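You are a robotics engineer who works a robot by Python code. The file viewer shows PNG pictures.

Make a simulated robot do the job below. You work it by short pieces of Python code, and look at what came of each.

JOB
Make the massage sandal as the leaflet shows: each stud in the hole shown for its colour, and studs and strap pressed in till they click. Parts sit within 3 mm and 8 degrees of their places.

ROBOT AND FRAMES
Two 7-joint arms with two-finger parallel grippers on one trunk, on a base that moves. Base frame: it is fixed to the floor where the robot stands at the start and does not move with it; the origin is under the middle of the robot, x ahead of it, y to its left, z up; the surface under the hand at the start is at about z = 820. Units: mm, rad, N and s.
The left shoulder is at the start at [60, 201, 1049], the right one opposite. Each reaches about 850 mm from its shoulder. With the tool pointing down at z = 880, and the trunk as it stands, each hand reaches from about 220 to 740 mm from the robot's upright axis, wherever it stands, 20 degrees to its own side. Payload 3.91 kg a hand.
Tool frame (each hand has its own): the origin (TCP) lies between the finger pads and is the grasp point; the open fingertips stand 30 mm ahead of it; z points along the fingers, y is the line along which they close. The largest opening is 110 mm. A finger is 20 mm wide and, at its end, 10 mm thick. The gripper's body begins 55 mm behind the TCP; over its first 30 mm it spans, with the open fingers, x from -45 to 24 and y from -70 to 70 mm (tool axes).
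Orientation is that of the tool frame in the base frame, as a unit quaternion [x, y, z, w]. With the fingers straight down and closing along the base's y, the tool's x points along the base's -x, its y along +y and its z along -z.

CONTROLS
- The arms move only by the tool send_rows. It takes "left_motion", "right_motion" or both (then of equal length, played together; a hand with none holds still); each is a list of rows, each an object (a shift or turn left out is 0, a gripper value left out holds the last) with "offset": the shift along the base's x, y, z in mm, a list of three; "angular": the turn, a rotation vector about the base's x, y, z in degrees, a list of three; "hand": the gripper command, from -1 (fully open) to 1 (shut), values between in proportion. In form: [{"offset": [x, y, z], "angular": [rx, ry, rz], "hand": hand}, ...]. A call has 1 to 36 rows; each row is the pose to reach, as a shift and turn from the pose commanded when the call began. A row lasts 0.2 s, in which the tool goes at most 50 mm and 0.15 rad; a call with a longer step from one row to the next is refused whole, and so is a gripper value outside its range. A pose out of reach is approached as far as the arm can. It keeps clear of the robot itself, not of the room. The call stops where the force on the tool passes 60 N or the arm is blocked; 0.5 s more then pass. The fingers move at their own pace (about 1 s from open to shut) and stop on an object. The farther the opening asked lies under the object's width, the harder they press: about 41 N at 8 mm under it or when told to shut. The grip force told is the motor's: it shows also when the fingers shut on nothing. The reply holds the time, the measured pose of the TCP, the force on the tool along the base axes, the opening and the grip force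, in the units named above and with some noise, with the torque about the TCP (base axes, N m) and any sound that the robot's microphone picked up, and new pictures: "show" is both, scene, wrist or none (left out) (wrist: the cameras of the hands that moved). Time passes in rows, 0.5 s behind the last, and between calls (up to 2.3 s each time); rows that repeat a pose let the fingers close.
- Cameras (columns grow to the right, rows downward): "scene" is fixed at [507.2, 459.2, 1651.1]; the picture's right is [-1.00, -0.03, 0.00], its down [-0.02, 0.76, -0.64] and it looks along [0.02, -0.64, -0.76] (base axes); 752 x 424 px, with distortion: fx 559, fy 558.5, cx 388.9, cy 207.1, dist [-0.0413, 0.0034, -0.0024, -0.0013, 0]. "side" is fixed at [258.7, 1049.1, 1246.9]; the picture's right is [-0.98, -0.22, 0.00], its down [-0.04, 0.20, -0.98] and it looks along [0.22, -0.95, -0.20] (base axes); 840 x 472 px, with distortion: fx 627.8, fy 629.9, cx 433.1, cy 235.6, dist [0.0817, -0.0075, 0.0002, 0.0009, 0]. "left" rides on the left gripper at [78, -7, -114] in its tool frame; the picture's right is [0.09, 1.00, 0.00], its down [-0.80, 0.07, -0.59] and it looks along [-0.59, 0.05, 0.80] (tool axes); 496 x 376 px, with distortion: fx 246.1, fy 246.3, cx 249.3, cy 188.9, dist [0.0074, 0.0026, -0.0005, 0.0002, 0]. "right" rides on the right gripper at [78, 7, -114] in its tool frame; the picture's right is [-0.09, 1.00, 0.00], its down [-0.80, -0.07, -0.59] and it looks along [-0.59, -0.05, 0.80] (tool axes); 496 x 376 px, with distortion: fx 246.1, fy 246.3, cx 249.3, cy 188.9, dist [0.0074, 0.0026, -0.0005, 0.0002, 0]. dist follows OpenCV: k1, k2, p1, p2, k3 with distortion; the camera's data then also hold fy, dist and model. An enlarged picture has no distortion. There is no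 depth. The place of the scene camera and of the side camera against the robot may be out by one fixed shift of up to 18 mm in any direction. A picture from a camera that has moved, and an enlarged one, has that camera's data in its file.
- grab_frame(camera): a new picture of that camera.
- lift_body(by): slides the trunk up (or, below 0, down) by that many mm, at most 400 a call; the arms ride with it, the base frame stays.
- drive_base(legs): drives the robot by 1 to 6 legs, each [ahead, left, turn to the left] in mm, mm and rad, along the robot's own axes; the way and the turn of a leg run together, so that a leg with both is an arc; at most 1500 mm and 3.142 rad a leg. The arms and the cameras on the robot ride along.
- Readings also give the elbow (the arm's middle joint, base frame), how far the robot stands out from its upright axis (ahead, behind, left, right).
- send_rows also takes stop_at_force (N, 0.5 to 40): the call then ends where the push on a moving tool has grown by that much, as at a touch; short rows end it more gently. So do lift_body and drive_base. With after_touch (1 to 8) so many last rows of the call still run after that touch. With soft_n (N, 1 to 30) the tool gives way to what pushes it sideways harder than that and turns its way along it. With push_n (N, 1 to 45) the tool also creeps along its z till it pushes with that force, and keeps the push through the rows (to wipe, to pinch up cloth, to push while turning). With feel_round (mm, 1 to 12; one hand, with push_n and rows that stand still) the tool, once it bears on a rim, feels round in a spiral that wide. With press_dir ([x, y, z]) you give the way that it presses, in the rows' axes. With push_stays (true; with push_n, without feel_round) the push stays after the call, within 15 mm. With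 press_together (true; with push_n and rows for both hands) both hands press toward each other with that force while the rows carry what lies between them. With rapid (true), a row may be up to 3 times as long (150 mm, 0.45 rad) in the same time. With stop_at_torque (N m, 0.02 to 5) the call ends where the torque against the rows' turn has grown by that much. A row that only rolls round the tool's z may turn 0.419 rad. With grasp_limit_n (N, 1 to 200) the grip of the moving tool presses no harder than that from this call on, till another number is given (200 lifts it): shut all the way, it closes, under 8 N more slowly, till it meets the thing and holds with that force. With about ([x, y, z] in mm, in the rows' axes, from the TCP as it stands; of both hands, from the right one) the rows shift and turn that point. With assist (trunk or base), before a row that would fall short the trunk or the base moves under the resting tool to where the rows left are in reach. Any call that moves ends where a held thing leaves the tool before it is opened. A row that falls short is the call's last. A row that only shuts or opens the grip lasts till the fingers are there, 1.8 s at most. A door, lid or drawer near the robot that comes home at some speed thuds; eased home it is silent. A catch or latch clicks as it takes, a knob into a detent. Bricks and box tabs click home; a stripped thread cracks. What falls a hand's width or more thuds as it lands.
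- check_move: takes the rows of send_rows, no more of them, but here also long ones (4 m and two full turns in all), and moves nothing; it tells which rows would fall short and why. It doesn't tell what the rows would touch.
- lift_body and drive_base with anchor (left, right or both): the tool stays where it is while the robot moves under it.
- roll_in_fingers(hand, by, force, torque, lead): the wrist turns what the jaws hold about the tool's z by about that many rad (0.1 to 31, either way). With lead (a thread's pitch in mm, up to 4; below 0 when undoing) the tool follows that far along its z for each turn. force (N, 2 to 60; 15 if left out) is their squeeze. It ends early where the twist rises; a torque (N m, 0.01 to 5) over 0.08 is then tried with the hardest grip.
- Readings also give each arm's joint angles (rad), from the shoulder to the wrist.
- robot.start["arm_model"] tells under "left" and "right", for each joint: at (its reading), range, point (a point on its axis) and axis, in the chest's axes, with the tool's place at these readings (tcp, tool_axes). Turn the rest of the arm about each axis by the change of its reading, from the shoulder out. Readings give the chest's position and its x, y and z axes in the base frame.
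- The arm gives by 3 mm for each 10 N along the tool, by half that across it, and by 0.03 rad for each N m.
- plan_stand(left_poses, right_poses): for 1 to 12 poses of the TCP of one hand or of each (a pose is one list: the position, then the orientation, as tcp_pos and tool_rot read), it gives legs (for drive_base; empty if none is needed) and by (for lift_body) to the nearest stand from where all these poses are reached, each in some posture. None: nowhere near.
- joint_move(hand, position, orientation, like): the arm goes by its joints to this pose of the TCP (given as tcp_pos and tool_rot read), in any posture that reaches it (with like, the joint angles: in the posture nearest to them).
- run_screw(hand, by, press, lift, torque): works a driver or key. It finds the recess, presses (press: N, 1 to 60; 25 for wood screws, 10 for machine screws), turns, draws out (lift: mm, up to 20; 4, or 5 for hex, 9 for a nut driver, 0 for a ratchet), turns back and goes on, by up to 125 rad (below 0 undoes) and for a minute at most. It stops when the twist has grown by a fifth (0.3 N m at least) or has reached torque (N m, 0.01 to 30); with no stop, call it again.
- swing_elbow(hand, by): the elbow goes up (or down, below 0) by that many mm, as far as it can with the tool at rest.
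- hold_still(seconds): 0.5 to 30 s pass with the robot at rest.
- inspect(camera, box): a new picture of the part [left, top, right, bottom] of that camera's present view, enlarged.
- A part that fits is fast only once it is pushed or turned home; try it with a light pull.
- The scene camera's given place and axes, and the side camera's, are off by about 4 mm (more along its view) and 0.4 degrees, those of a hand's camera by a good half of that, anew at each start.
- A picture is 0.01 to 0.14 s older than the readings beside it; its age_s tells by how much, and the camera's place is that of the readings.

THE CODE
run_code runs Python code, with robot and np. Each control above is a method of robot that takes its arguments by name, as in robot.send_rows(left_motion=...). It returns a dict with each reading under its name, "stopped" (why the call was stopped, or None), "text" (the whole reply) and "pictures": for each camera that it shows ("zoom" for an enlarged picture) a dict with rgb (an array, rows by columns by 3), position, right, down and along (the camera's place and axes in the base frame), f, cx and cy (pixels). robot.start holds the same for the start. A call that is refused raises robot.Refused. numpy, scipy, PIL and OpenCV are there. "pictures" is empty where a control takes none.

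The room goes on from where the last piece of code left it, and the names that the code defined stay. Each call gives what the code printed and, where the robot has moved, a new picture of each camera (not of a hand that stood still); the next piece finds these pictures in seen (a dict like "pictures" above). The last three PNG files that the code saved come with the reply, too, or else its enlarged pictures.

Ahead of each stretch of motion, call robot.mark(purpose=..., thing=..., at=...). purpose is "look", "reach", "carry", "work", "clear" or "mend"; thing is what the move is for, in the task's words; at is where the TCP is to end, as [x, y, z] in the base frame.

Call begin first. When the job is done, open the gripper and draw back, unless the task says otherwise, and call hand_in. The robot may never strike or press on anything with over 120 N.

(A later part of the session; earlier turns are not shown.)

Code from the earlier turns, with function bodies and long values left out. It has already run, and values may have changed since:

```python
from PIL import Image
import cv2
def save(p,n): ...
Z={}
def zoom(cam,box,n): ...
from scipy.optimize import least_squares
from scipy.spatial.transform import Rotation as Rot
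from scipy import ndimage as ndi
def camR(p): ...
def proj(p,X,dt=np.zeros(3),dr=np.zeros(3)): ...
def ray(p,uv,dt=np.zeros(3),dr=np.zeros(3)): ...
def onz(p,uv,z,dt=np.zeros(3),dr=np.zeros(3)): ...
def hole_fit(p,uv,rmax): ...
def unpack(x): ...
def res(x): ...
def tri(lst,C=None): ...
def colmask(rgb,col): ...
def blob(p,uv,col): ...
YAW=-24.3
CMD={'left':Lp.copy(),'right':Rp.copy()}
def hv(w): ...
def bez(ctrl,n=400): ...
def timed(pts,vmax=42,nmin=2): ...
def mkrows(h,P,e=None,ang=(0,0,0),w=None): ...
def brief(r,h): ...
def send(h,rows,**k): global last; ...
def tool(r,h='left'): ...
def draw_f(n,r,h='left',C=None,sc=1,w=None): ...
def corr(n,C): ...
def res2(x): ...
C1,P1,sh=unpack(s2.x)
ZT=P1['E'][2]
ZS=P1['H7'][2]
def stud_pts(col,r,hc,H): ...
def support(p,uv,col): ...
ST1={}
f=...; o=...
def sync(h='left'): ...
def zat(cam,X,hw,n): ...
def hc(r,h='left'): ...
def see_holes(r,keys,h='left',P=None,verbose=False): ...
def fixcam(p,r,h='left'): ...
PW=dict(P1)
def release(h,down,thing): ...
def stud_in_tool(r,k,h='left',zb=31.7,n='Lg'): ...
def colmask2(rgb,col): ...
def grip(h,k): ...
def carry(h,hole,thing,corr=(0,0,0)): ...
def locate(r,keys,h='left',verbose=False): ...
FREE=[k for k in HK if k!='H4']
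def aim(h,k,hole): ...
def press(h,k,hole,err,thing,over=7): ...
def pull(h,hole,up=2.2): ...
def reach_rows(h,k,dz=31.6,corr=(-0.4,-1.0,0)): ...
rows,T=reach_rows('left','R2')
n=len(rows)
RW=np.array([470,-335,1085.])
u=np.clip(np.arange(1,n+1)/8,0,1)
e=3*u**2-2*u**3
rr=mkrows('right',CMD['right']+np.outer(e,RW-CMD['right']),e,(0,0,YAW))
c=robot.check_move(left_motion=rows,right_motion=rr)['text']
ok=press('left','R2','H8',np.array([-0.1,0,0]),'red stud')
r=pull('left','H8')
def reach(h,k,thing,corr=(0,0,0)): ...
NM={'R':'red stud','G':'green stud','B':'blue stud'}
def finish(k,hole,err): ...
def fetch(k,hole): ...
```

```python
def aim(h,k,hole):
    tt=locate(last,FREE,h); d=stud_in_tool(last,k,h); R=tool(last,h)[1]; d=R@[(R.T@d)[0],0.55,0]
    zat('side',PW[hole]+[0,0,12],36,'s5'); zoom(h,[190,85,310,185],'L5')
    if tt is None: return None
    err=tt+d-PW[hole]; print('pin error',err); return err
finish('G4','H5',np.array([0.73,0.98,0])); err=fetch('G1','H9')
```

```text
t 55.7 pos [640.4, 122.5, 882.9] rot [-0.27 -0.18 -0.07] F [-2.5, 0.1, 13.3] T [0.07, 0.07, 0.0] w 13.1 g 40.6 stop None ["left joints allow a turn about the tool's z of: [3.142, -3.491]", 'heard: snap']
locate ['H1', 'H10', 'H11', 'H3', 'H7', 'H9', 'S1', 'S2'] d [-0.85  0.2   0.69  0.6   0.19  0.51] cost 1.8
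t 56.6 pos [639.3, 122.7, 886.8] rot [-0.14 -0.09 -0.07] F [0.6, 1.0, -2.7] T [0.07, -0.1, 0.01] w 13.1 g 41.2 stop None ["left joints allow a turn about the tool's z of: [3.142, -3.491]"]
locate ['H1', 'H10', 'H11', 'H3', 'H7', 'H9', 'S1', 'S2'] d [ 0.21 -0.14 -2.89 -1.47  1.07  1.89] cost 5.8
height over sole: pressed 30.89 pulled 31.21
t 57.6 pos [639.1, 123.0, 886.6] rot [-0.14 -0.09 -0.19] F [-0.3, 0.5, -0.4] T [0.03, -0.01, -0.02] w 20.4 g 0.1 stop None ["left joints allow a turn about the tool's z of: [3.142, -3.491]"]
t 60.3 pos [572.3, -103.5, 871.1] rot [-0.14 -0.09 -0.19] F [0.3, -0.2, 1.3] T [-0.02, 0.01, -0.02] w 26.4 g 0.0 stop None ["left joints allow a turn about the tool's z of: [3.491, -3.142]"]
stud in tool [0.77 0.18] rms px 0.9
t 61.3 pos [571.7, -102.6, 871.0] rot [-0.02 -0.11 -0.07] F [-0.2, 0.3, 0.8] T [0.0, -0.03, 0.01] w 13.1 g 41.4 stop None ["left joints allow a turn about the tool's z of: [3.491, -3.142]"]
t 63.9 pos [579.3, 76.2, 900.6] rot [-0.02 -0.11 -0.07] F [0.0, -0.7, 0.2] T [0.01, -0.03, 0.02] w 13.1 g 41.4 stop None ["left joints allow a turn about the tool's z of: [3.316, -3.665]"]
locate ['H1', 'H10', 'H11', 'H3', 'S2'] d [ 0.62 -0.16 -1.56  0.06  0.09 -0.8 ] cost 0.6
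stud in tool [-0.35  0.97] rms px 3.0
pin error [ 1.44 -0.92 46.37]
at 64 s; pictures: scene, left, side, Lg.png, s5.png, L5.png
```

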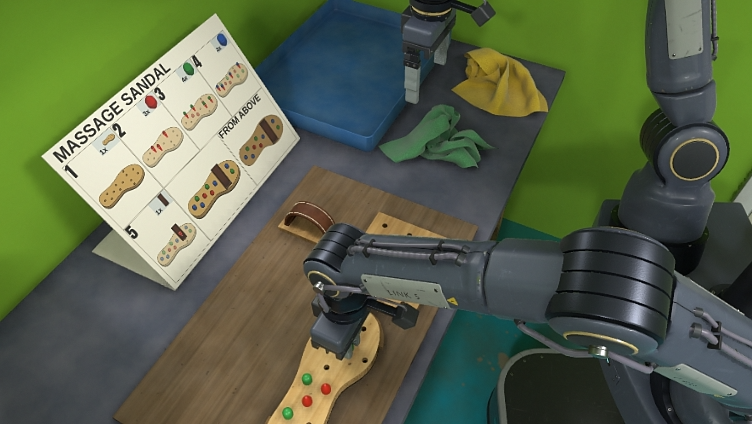

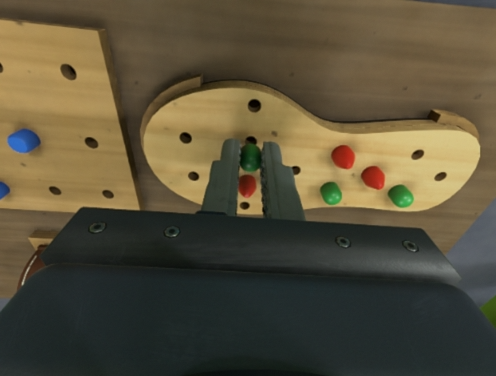

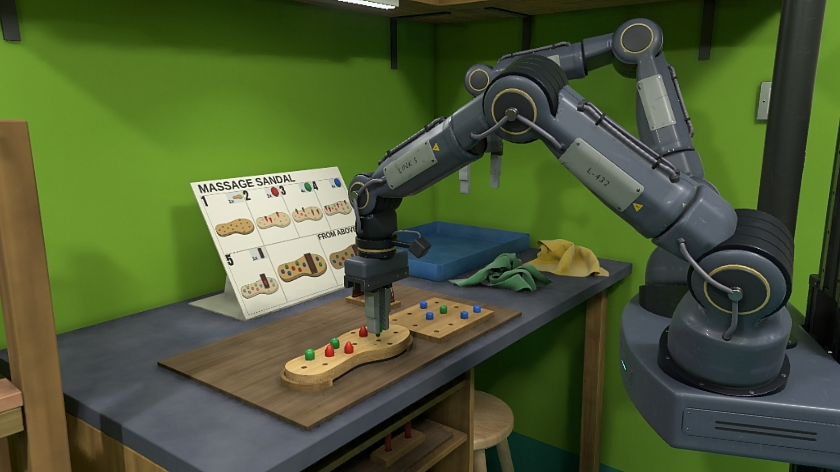

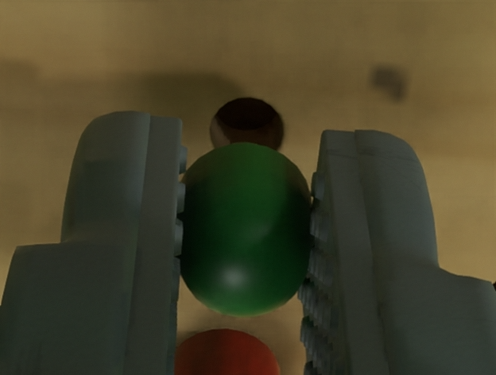

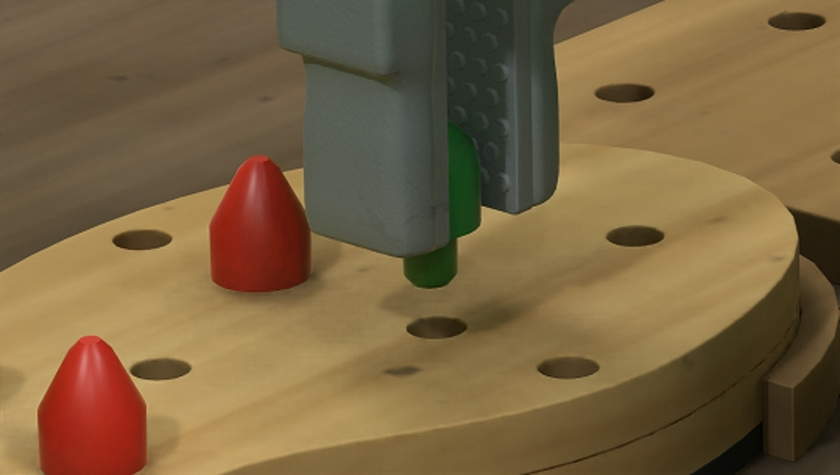

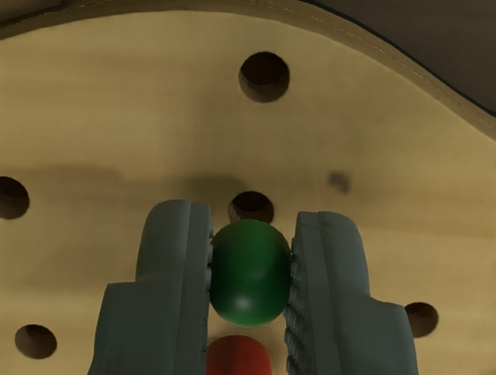

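```python
finish('G1','H9',err*0.9); err=fetch('G3','H11')
```

```text
t 65.5 pos [578.5, 78.0, 883.5] rot [-0.16 -0.2  -0.19] F [-1.7, 0.0, 13.0] T [0.01, 0.04, -0.03] w 13.1 g 40.6 stop None ["left joints allow a turn about the tool's z of: [3.316, -3.665]", 'heard: snap']
locate ['H1', 'H10', 'H11', 'H3', 'S2'] d [ 0.38 -1.05  0.08  0.89 -0.22  1.8 ] cost 1.2
t 66.3 pos [578.1, 78.7, 885.9] rot [-0.11  0.02 -0.05] F [1.4, 0.9, -3.8] T [-0.06, 0.02, 0.04] w 13.1 g 40.8 stop None ["left joints allow a turn about the tool's z of: [3.316, -3.665]"]
locate ['H1', 'H10', 'H11', 'H3', 'S2'] d [ 0.66 -1.48 -1.55  3.92 -0.53 -3.31] cost 6.7
height over sole: pressed 30.89 pulled 31.66
t 67.3 pos [578.7, 78.0, 884.9] rot [-0.11  0.02 -0.52] F [0.1, 0.0, 0.1] T [0.0, -0.03, -0.01] w 19.9 g 0.1 stop None ["left joints allow a turn about the tool's z of: [3.316, -3.665]"]
t 70.0 pos [507.5, -121.9, 873.4] rot [-0.07 -0.34 -0.19] F [0.2, 0.8, 0.2] T [-0.02, -0.02, -0.01] w 26.0 g 0.0 stop None ["left joints allow a turn about the tool's z of: [3.665, -3.142]"]
stud in tool [-0.76 -0.66] rms px 0.9
t 70.9 pos [506.8, -123.8, 872.2] rot [-0.05 -0.22 -0.19] F [0.1, 0.2, -1.0] T [-0.03, 0.0, -0.01] w 13.4 g 40.9 stop None ["left joints allow a turn about the tool's z of: [3.665, -3.142]"]
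t 73.4 pos [560.7, 36.0, 898.9] rot [ 0.04 -0.36 -0.19] F [0.4, 0.2, -1.4] T [0.02, 0.0, -0.02] w 13.4 g 41.5 stop None ["left joints allow a turn about the tool's z of: [3.491, -3.665]"]
locate ['H3', 'H7', 'S2'] d [ 1.83 -0.9  -0.31  0.36 -0.07 -0.02] cost 0.7
stud in tool [1.03 0.44] rms px 1.7
pin error [ 0.76  0.88 45.9 ]
at 73 s; pictures: scene, left, side, Lg.png, s5.png, L5.png
```

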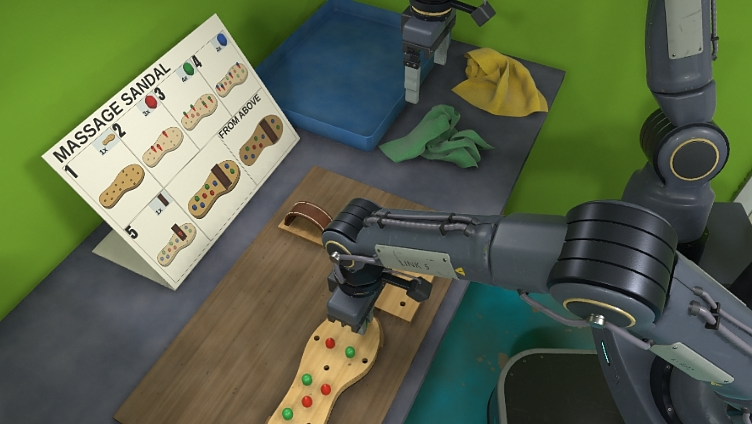

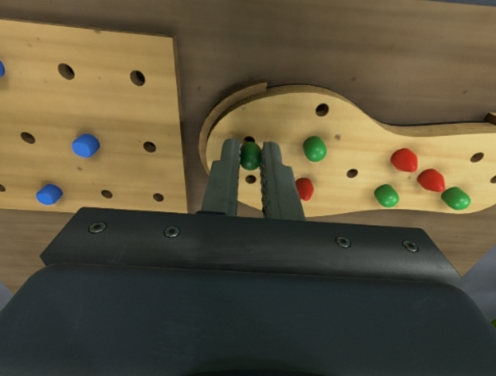

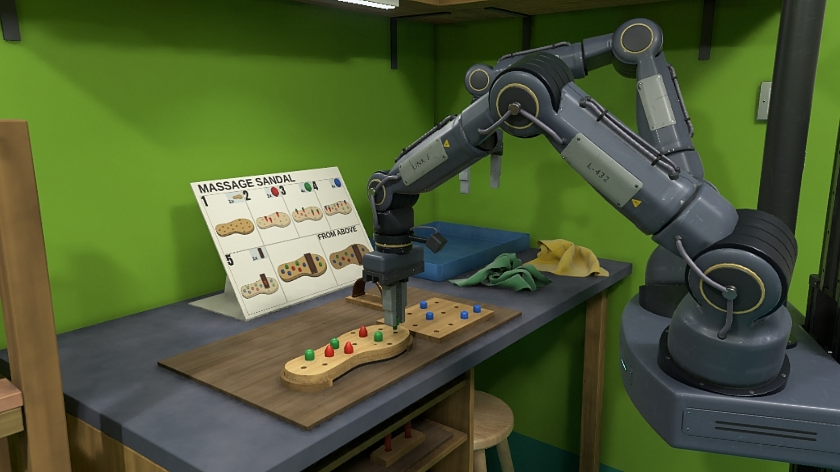

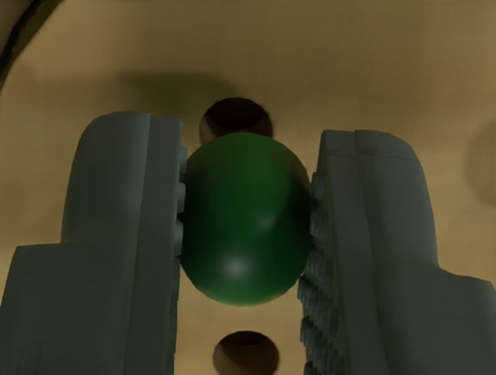

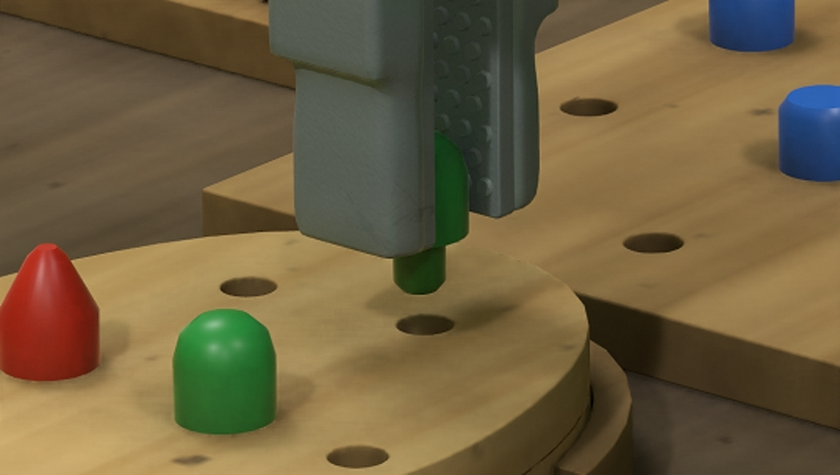

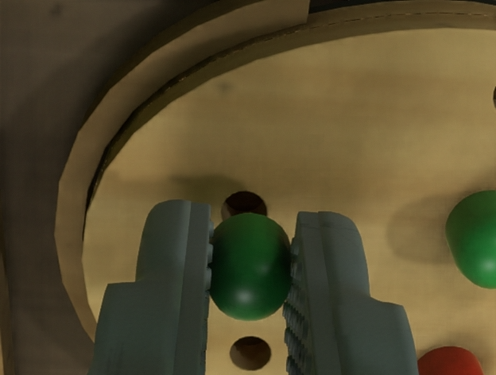

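```python
def finish(k,hole,err):
    ok=press('left',k,hole,err,NM[k[0]]); assert ok
    r=pull('left',hole,up=2.7+float(np.clip((last['left_force'][2]-13.3)/2.5,-0.5,1.2))); assert r['left_force'][2]<-0.8
    release('left',2.2,NM[k[0]])
finish('G3','H11',np.array([0.9,0.75,0])); err=fetch('B2','H1')
```

```text
t 75.1 pos [561.2, 34.5, 883.2] rot [-0.1  -0.45 -0.19] F [-1.6, 1.9, 15.6] T [0.05, 0.12, 0.0] w 13.4 g 41.2 stop None ["left joints allow a turn about the tool's z of: [3.491, -3.665]", 'heard: snap']
locate ['H7', 'S2'] d [ 1.05  0.04  0.09  0.17 -0.24 -2.55] cost 1.0
t 75.8 pos [561.2, 33.6, 887.3] rot [ 0.02  0.11 -0.3 ] F [2.0, 2.2, -3.4] T [-0.03, -0.01, 0.01] w 13.4 g 41.2 stop None ["left joints allow a turn about the tool's z of: [3.491, -3.665]"]
locate ['H7', 'S2'] d [ 0.2   0.42 -1.49 -0.16  0.24 -1.24] cost 0.6
height over sole: pressed 30.6 pulled 33.12
t 76.7 pos [560.4, 33.9, 885.8] rot [-0.11  0.02 -0.3 ] F [-0.4, 0.1, 0.8] T [0.03, -0.01, 0.05] w 20.2 g 0.0 stop None ["left joints allow a turn about the tool's z of: [3.491, -3.665]"]
t 79.0 pos [526.4, -82.0, 872.3] rot [ 0.02  0.11 -0.3 ] F [0.7, 0.1, 0.3] T [-0.04, 0.01, -0.03] w 26.2 g 0.1 stop None ["left joints allow a turn about the tool's z of: [3.665, -3.316]"]
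stud in tool [0.63 0.34] rms px 1.0
t 80.0 pos [526.4, -82.1, 872.8] rot [ 0.05  0.22 -0.3 ] F [1.1, 0.0, -0.3] T [0.02, 0.01, 0.03] w 13.3 g 41.2 stop None ["left joints allow a turn about the tool's z of: [3.665, -3.316]"]
t 83.9 pos [654.9, 206.6, 899.9] rot [ 0.04 -0.36 -0.07] F [0.5, 0.2, -0.1] T [-0.01, 0.02, 0.02] w 13.3 g 40.5 stop None ["left joints allow a turn about the tool's z of: [2.793, -3.665]"]
locate ['H3', 'H7', 'S1'] d [ 1.16 -0.37 -1.18  0.45 -0.03 -4.11] cost 0.7
stud in tool [0.89 0.52] rms px 1.4
pin error [-0.45  0.53 46.04]
at 84 s; pictures: scene, left, side, Lg.png, s5.png, L5.png
```

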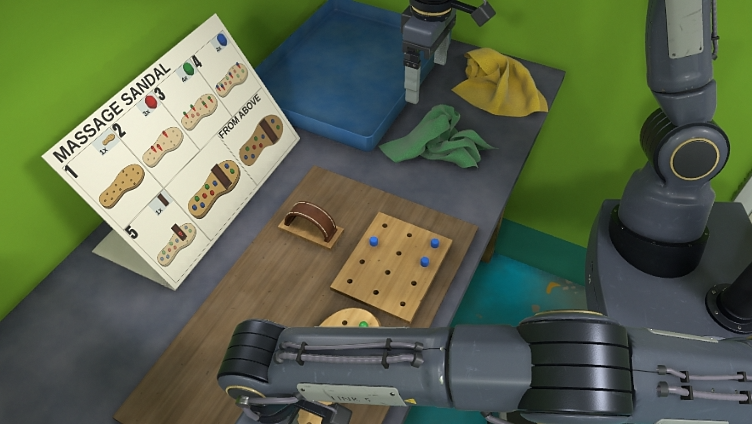

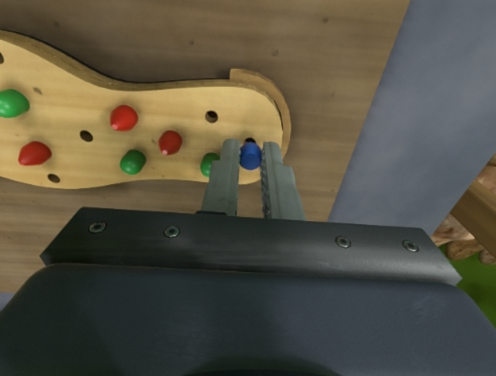

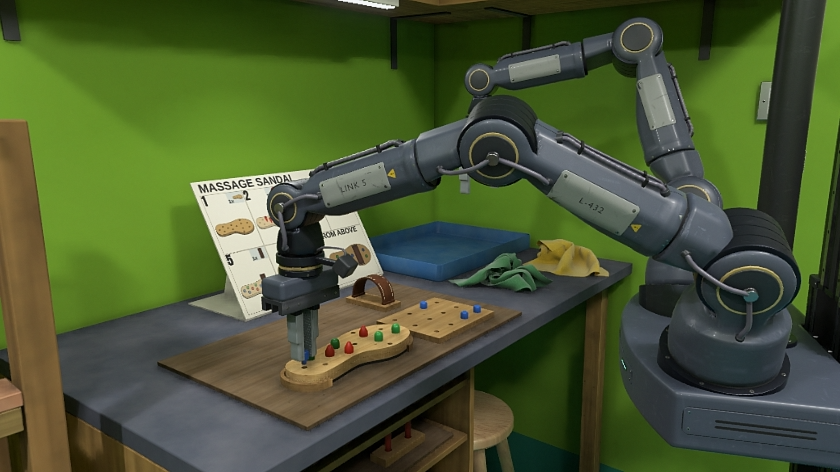

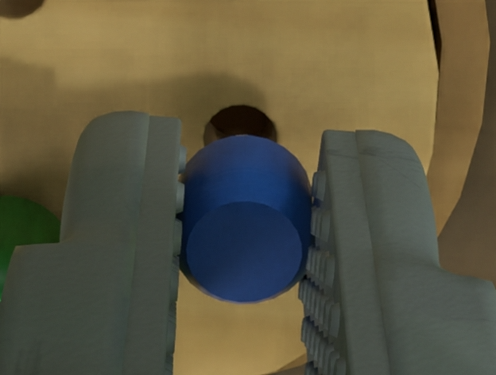

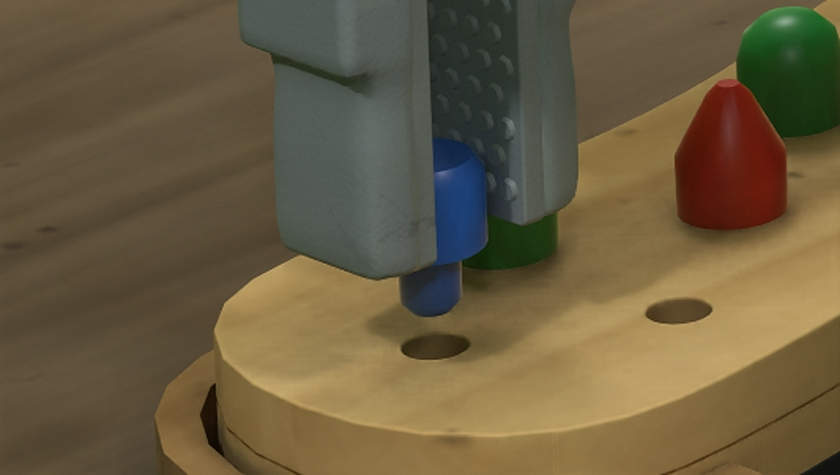

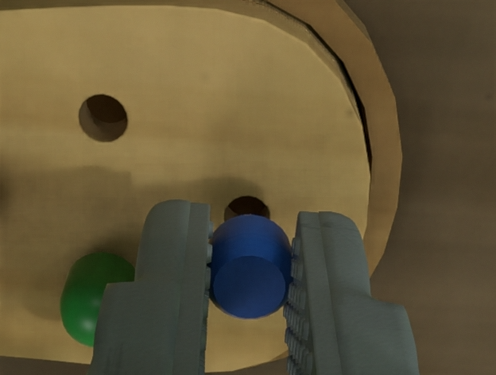

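```python
def fetch(k,hole):
    reach('left',k,NM[k[0]],corr=(0,0,-0.4)); grip('left',k); carry('left',hole,NM[k[0]],corr=(-0.3,0,0)); return aim('left',k,hole)
finish('B2','H1',np.array([0.05,0.45,0])); err=fetch('B3','H3')
```

```text
t 85.5 pos [657.8, 206.3, 885.7] rot [ 0.15 -0.38 -0.07] F [-3.1, 2.0, 14.9] T [0.04, 0.18, -0.01] w 13.3 g 40.7 stop None ["left joints allow a turn about the tool's z of: [2.793, -3.665]", 'heard: snap']
locate ['H3', 'H7', 'S1'] d [-1.74 -0.5  -1.08  0.22 -0.    1.13] cost 0.3
t 86.1 pos [658.1, 206.2, 885.8] rot [-0.02 -0.11 -0.19] F [0.3, -0.1, -1.6] T [0.01, 0.04, -0.01] w 13.3 g 41.3 stop None ["left joints allow a turn about the tool's z of: [2.793, -3.665]"]
locate ['H3', 'H7', 'S1'] d [-1.91 -0.25 -1.14  0.1  -0.06  4.17] cost 0.8
height over sole: pressed 31.93 pulled 31.97
t 87.1 pos [657.0, 206.7, 885.3] rot [ 0.18 -0.27 -0.19] F [-0.1, -0.5, -0.5] T [0.0, 0.03, 0.0] w 20.3 g 0.1 stop None ["left joints allow a turn about the tool's z of: [2.793, -3.665]"]
t 90.8 pos [462.3, -105.0, 869.1] rot [-0.25 -0.06 -0.19] F [-0.3, -0.2, -0.2] T [-0.04, -0.01, 0.05] w 26.3 g 0.2 stop None ["left joints allow a turn about the tool's z of: [3.84, -3.316]"]
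stud in tool [0.74 1.77] rms px 1.4
t 91.6 pos [463.1, -102.0, 871.8] rot [-0.25 -0.06 -0.19] F [0.2, -1.0, 0.3] T [0.01, -0.01, -0.02] w 13.3 g 41.0 stop None ["left joints allow a turn about the tool's z of: [3.84, -3.316]"]
t 95.4 pos [629.7, 189.2, 899.4] rot [-0.14 -0.09 -0.19] F [0.1, -0.3, -0.3] T [0.01, 0.02, -0.02] w 13.3 g 40.8 stop None ["left joints allow a turn about the tool's z of: [2.967, -3.665]"]
locate ['H10', 'H7', 'S1', 'S2'] d [-0.31  0.12 -0.99  0.43  0.18  4.16] cost 0.7
stud in tool [0.75 0.5 ] rms px 2.2
pin error [-0.46  1.11 45.72]
at 95 s; pictures: scene, left, side, Lg.png, s5.png, L5.png
```

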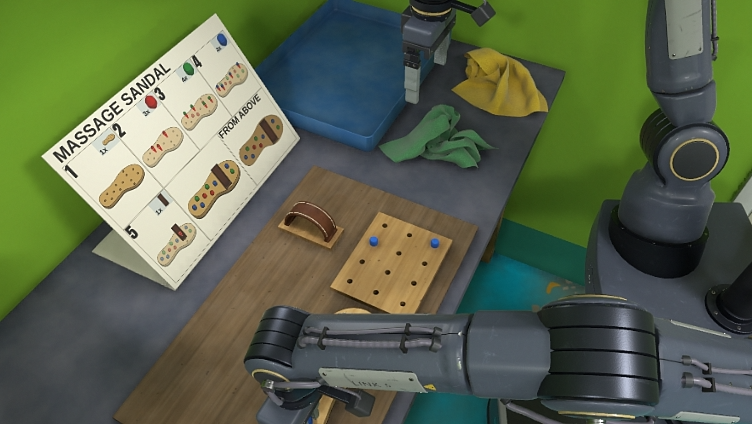

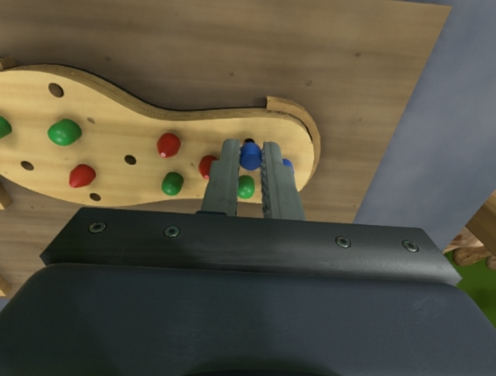

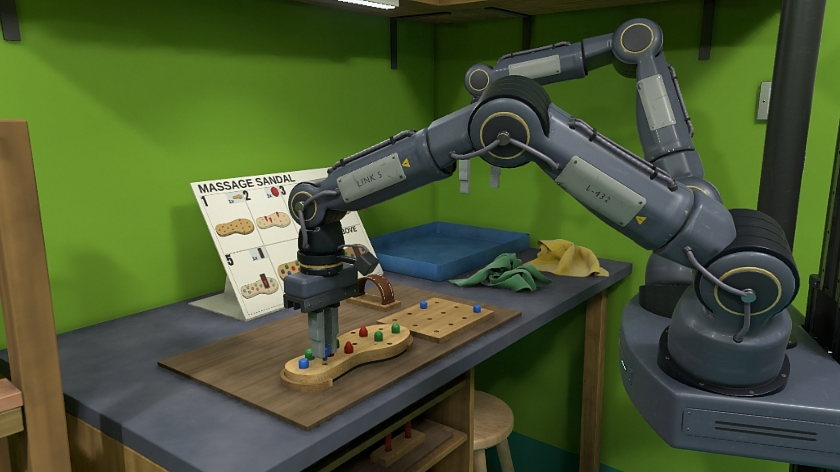

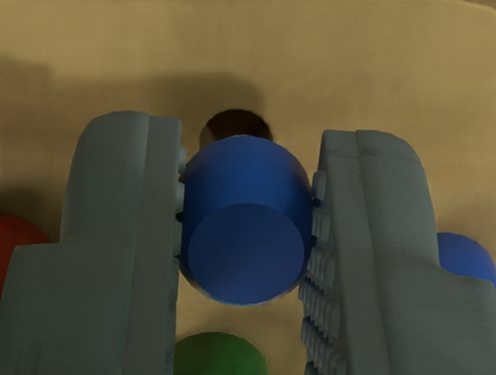

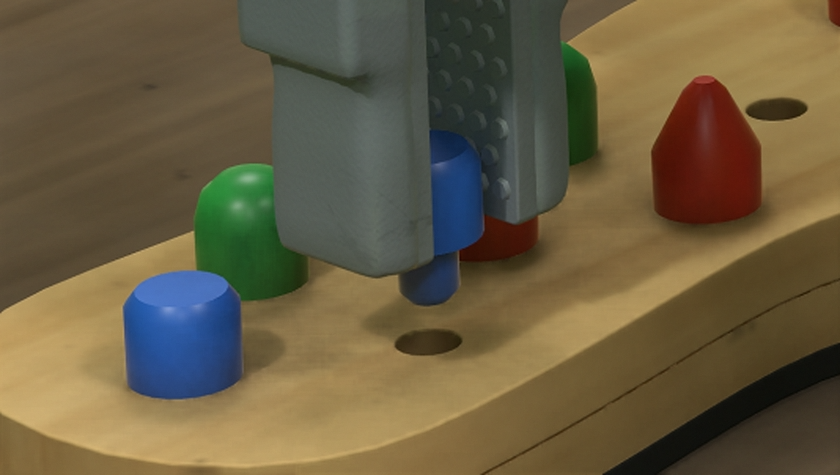

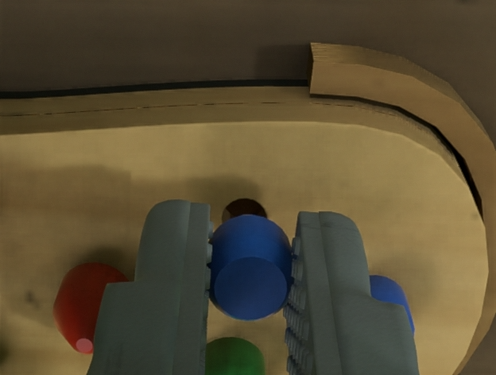

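```python
finish('B3','H3',np.array([-0.55,1.0,0])); err=fetch('B1','H7')
```

```text
t 97.1 pos [630.3, 188.9, 883.1] rot [ 0.02 -0.47 -0.3 ] F [-3.0, 1.5, 13.4] T [0.06, 0.11, 0.03] w 13.3 g 40.7 stop None ["left joints allow a turn about the tool's z of: [2.967, -3.665]", 'heard: snap']
locate ['H10', 'H7', 'S2'] d [-0.38 -0.85 -0.18  0.16  0.35  7.28] cost 1.7
t 97.9 pos [630.1, 188.6, 886.2] rot [-0.02 -0.11 -0.19] F [0.0, 0.1, -2.3] T [0.13, -0.03, -0.02] w 13.3 g 40.4 stop None ["left joints allow a turn about the tool's z of: [2.967, -3.665]"]
locate ['H10', 'H7', 'S2'] d [ 0.08  0.05 -1.62 -0.14 -0.05  2.99] cost 1.5
height over sole: pressed 30.23 pulled 31.89
t 98.7 pos [630.4, 188.1, 884.9] rot [-0.14 -0.09 -0.19] F [-0.3, 0.0, -0.4] T [0.03, 0.02, -0.02] w 20.5 g 0.0 stop None ["left joints allow a turn about the tool's z of: [2.967, -3.665]"]
t 102.2 pos [553.3, -143.2, 871.0] rot [-0.11  0.02 -0.19] F [-0.8, -1.1, 0.2] T [0.02, 0.02, 0.03] w 26.5 g 0.0 stop None ["left joints allow a turn about the tool's z of: [3.491, -2.967]"]
stud in tool [0.45 0.19] rms px 1.2
t 103.2 pos [552.2, -144.0, 871.2] rot [-0.11  0.02 -0.19] F [-0.4, -0.2, -0.3] T [0.02, 0.0, -0.02] w 13.4 g 40.9 stop None ["left joints allow a turn about the tool's z of: [3.491, -2.967]"]
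t 106.4 pos [613.9, 100.9, 899.3] rot [-0.16 -0.2  -0.19] F [1.0, -0.4, 0.1] T [0.03, -0.01, -0.02] w 13.4 g 40.8 stop None ["left joints allow a turn about the tool's z of: [3.142, -3.491]"]
locate ['H10', 'S2'] d [-0.64  0.59 -0.62 -0.06  0.01  2.1 ] cost 0.2
stud in tool [-0.41  1.12] rms px 3.1
pin error [ 1.01  0.46 45.98]
at 106 s; pictures: scene, left, side, Lg.png, s5.png, L5.png
```

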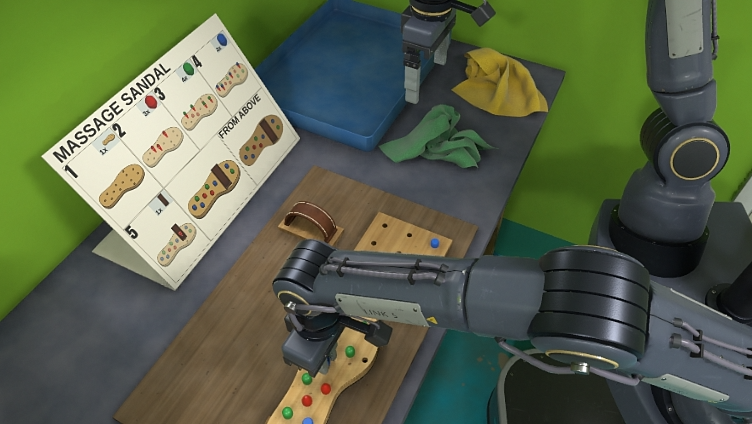

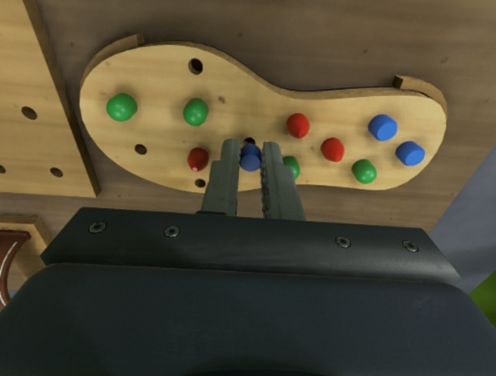

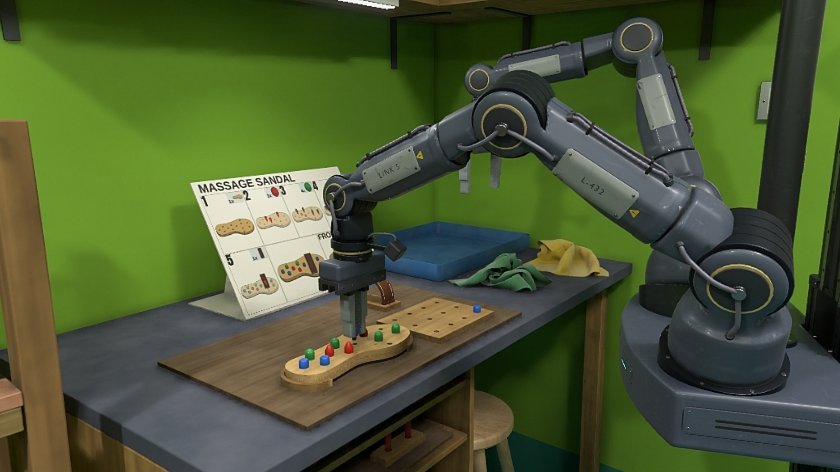

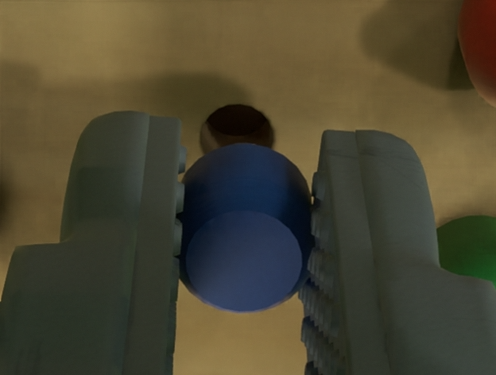

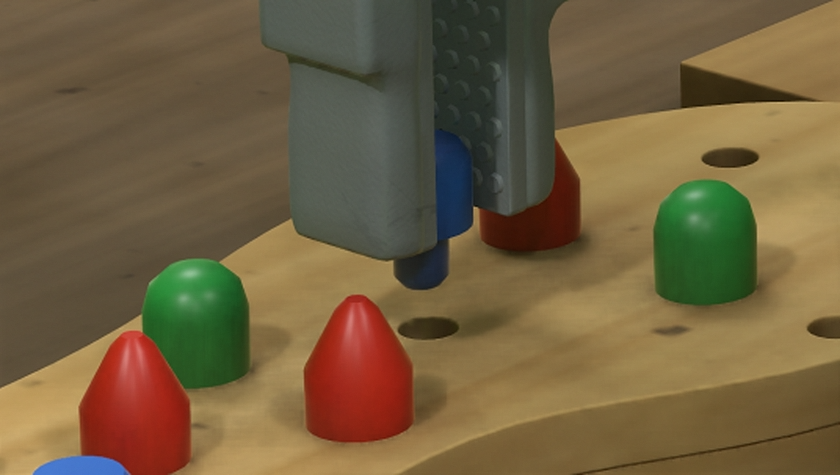

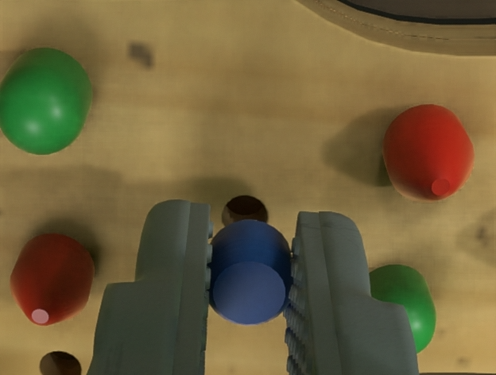

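```python
finish('B1','H7',np.array([0.85,0.45,0])); err=fetch('B4','H10')
```

```text
t 108.1 pos [612.0, 100.6, 884.3] rot [-0.05 -0.22 -0.19] F [-3.0, 2.2, 13.9] T [0.03, 0.11, 0.0] w 13.4 g 41.1 stop None ["left joints allow a turn about the tool's z of: [3.142, -3.665]", 'heard: snap']
locate ['H10', 'S1', 'S2'] d [ 0.68  0.32 -0.99  0.16 -0.07  3.15] cost 0.4
t 108.9 pos [611.8, 100.8, 886.8] rot [-0.05 -0.22 -0.19] F [0.3, 0.8, -3.0] T [0.07, -0.01, -0.01] w 13.4 g 40.7 stop None ["left joints allow a turn about the tool's z of: [3.142, -3.665]"]
locate ['H10', 'S1', 'S2'] d [ 0.9   0.04 -3.45  0.17  0.19  3.12] cost 3.0
height over sole: pressed 30.62 pulled 30.66
t 109.8 pos [611.2, 99.1, 884.7] rot [-0.05 -0.22 -0.19] F [1.0, -0.2, -0.3] T [0.02, -0.01, 0.0] w 20.1 g 0.2 stop None ["left joints allow a turn about the tool's z of: [3.142, -3.665]"]
t 113.2 pos [442.8, -144.2, 870.1] rot [ 0.04 -0.36 -0.3 ] F [-0.4, -0.6, 1.2] T [-0.05, 0.01, 0.0] w 26.5 g 0.0 stop None ["left joints allow a turn about the tool's z of: [3.84, -3.316]"]
stud in tool [-0.49  1.1 ] rms px 1.9
t 114.2 pos [443.3, -144.1, 870.0] rot [ 0.06 -0.25 -0.3 ] F [-0.3, 0.0, 0.3] T [0.03, -0.01, 0.02] w 13.4 g 40.9 stop None ["left joints allow a turn about the tool's z of: [3.84, -3.316]"]
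t 117.1 pos [591.5, 23.9, 898.4] rot [ 0.06 -0.25 -0.3 ] F [0.4, -0.1, -0.3] T [0.02, 0.0, 0.03] w 13.4 g 40.3 stop None ["left joints allow a turn about the tool's z of: [3.316, -3.491]"]
locate ['S1', 'S2'] d [ 0.33  0.97 -0.34  0.06 -0.04 -1.7 ] cost 0.3
stud in tool [-0.18  1.08] rms px 3.7
pin error [ 0.44 -0.32 45.37]
at 117 s; pictures: scene, left, side, Lg.png, s5.png, L5.png
```

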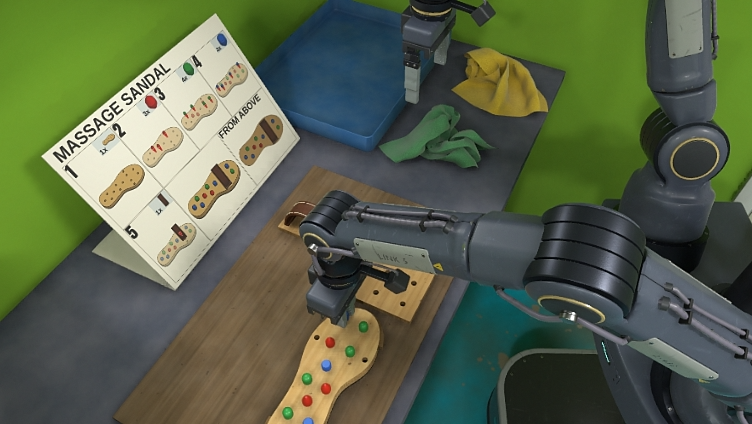

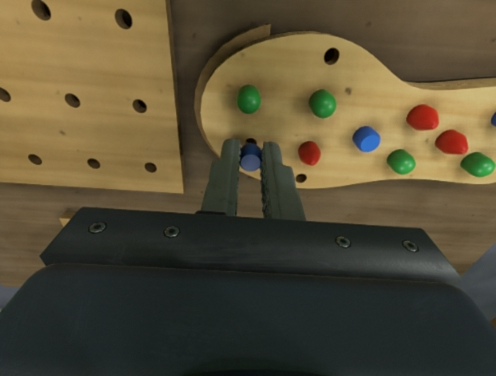

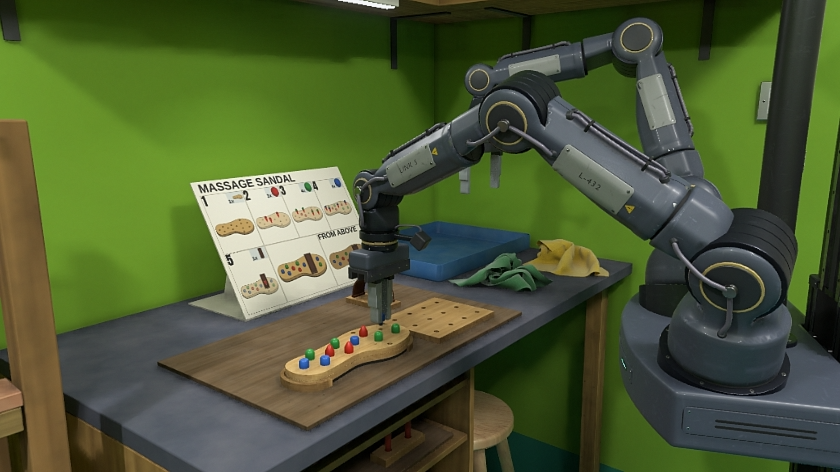

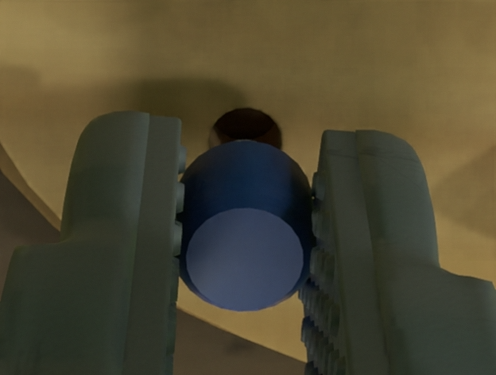

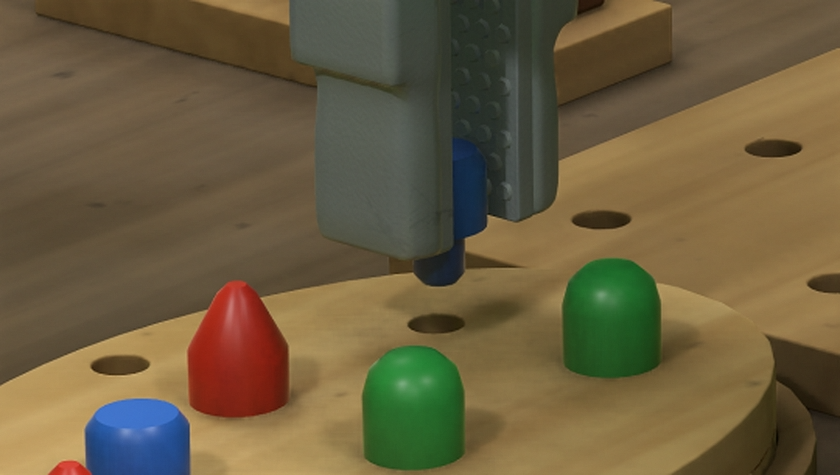

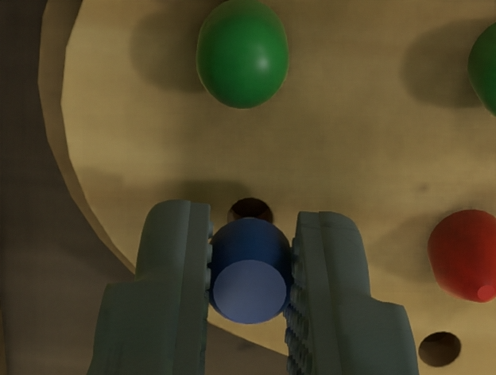

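```python
finish('B4','H10',np.array([-0.35,-0.1,0]))
zoom('right',[365,95,455,180],'R_strap2'); rR2=last
Z['R_strap2']=fixcam(Z['R_strap2'],last,'right')
def strap_model(x):
    cx,cy,yaw,a,hh,w=x
    th=np.linspace(0,np.pi,60); Rz=Rot.from_euler('z',yaw,degrees=True)
    return [Rz.apply(np.stack([a*np.cos(th),0*th+s*w/2,hh*np.sin(th)],1))+[cx,cy,ZT+3] for s in (1,-1)]
def white(n,box):
    f=Z[n]['rgb'].astype(float); m=(f.min(2)>{'s':135,'c':150,'R':120}[n[0]])&(f[...,2]>0.72*f[...,0])
    brown=(f[...,0]>1.35*f[...,1])&(f[...,0]<150); near=ndi.binary_closing(brown,iterations=6)
    m&=near; ys,xs=np.nonzero(m); k=(xs>box[0])&(xs<box[2])&(ys>box[1])&(ys<box[3]); return np.stack([xs[k],ys[k]],1).astype(float)
W={'s_strap':white('s_strap',(300,40,620,320)),'c_strap':white('c_strap',(190,40,570,330)),'R_strap2':white('R_strap2',(0,0,496,376))}
from scipy.spatial import cKDTree
def curves(x,dr=0,w=None):
    cx,cy,yaw,a,hh,z0,ws=x; th=np.linspace(0,np.pi,1500); Rz=Rot.from_euler('z',yaw,degrees=True)
    return np.vstack([Rz.apply(np.stack([(a+dr)*np.cos(th),0*th+s*(w or ws)/2,(hh+dr)*np.sin(th)],1))+[cx,cy,ZT+z0] for s in (1,-1)])
def cc(n): return C1[n[0]] if n[0] in 'sc' else (np.zeros(3),np.zeros(3))
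def f(x): return np.concatenate([cKDTree(proj(Z[n],curves(x),*cc(n))).query(W[n])[0] for n in ['s_strap','c_strap']])
o=least_squares(f,[670.3,-173.5,-24.4,45,45,3,26],loss='soft_l1',diff_step=1e-4); SX=o.x; print(SX,np.sqrt(np.mean(o.fun**2)),{k:len(v) for k,v in W.items()})
for n in W:
    im=Z[n]['rgb'].copy()
    for u in proj(Z[n],curves(SX)[::20],*cc(n)): cv2.circle(im,(int(round(u[0])),int(round(u[1]))),1,(0,255,255),-1)
    for u in proj(Z[n],curves(SX,w=32)[::20],*cc(n)): cv2.circle(im,(int(round(u[0])),int(round(u[1]))),1,(255,0,255),-1)
    Image.fromarray(im).save('o_'+n+'.png')
```

```text
t 118.8 pos [591.2, 24.2, 884.4] rot [ 0.02 -0.47 -0.3 ] F [-2.2, 1.2, 12.7] T [0.0, 0.08, -0.02] w 13.4 g 41.4 stop None ["left joints allow a turn about the tool's z of: [3.316, -3.491]", 'heard: snap']
locate ['S1', 'S2'] d [ 1.09  0.66 -1.96 -0.03  0.15 -0.76] cost 1.0
t 119.7 pos [591.7, 24.5, 886.6] rot [ 0.06 -0.25 -0.3 ] F [0.1, 0.2, 0.1] T [-0.01, 0.03, 0.01] w 13.4 g 40.1 stop None ["left joints allow a turn about the tool's z of: [3.316, -3.491]", 'heard: pop']
locate ['S1', 'S2'] d [ 0.59  0.56 -0.81  0.02  0.02 -0.84] cost 0.1
height over sole: pressed 29.74 pulled 33.1
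Traceback (most recent call last):
  File "code34", line 2, in <module>
    finish('B4','H10',np.array([-0.35,-0.1,0]))
    ~~~~~~^^^^^^^^^^^^^^^^^^^^^^^^^^^^^^^^^^^^^
  File "code30", line 4, in finish
    r=pull('left',hole,up=2.7+float(np.clip((last['left_force'][2]-13.3)/2.5,-0.5,1.2))); assert r['left_force'][2]<-0.8
                                                                                                 ^^^^^^^^^^^^^^^^^^^^^^^
AssertionError
at 120 s; pictures: scene, left, side, s6.png
```

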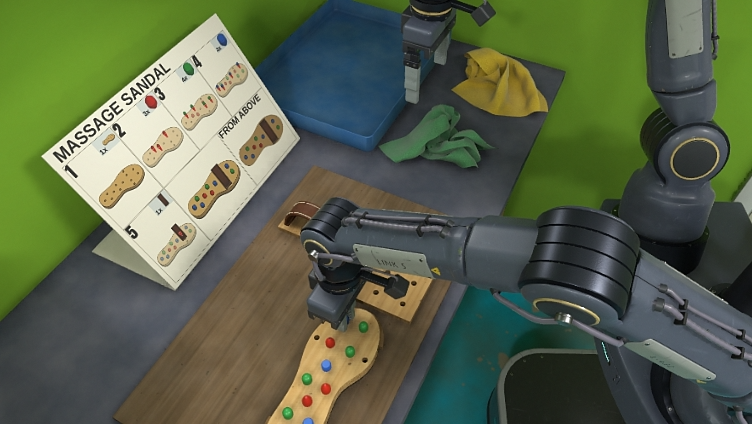

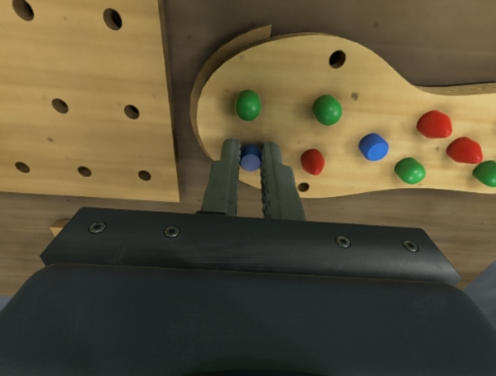

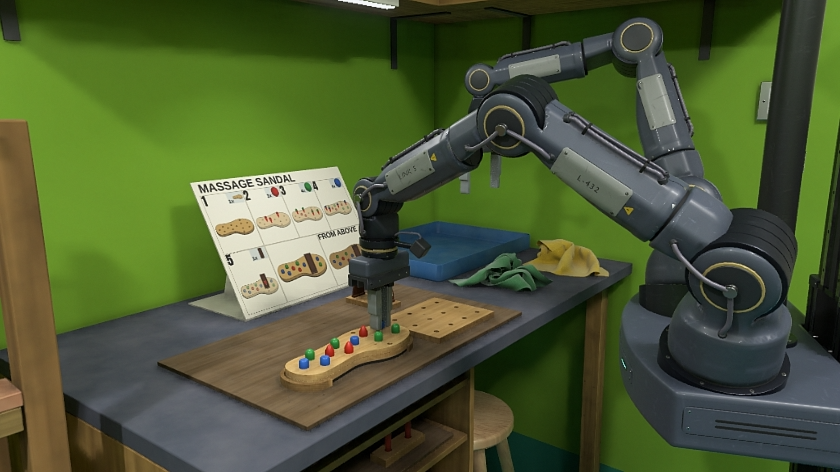

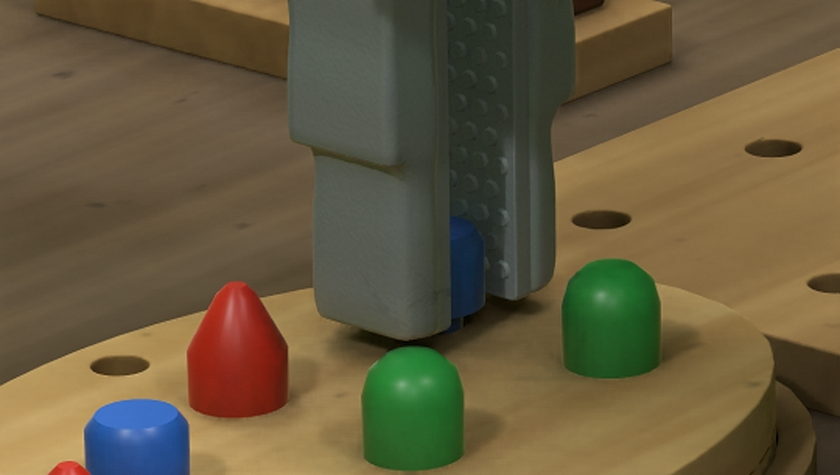

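```python
A=CMD['left'].copy(); z0=ZS+31.6
robot.mark(purpose='mend',thing='blue stud',at=[A[0],A[1],z0+14])
r=send('left',mkrows('left',[[A[0],A[1],z0+d] for d in (6,11,14)]))
err=aim('left','B4','H10')
import glob,os
fs=sorted(glob.glob('*.png'),key=os.path.getmtime); print(len(fs),fs[-30:]); print(Image.open(fs[-2]).info)
```

```text
t 120.6 pos [591.1, 24.5, 898.3] rot [ 0.06 -0.25 -0.3 ] F [0.1, 0.0, 0.1] T [-0.06, 0.0, -0.01] w 13.4 g 40.7 stop None ["left joints allow a turn about the tool's z of: [3.316, -3.491]"]
locate ['S1', 'S2'] d [ 0.77  0.34 -1.    0.01  0.07 -1.3 ] cost 0.1
stud in tool [-0.16  1.08] rms px 3.8
pin error [ 0.46 -0.34 44.61]
39 ['s_sole.png', 's_studs.png', 's_strap.png', 'L_sole.png', 'L_studs.png', 'R_studs.png', 'R_sole.png', 'c_sole.png', 'c_studs.png', 'c_strap.png', 's_f0.png', 'c_f0.png', 'R_strap.png', 'L1.png', 's1.png', 'c1.png', 'L1_sole.png', 'L1_tray.png', 'o2.png', 'o3.png', 'L2.png', 's2.png', 'L3.png', 'L4.png', 's4.png', 'o1.png', 's6.png', 'Lg.png', 's5.png', 'L5.png']
{}
at 121 s; pictures: scene, left, side, Lg.png, s5.png, L5.png
```

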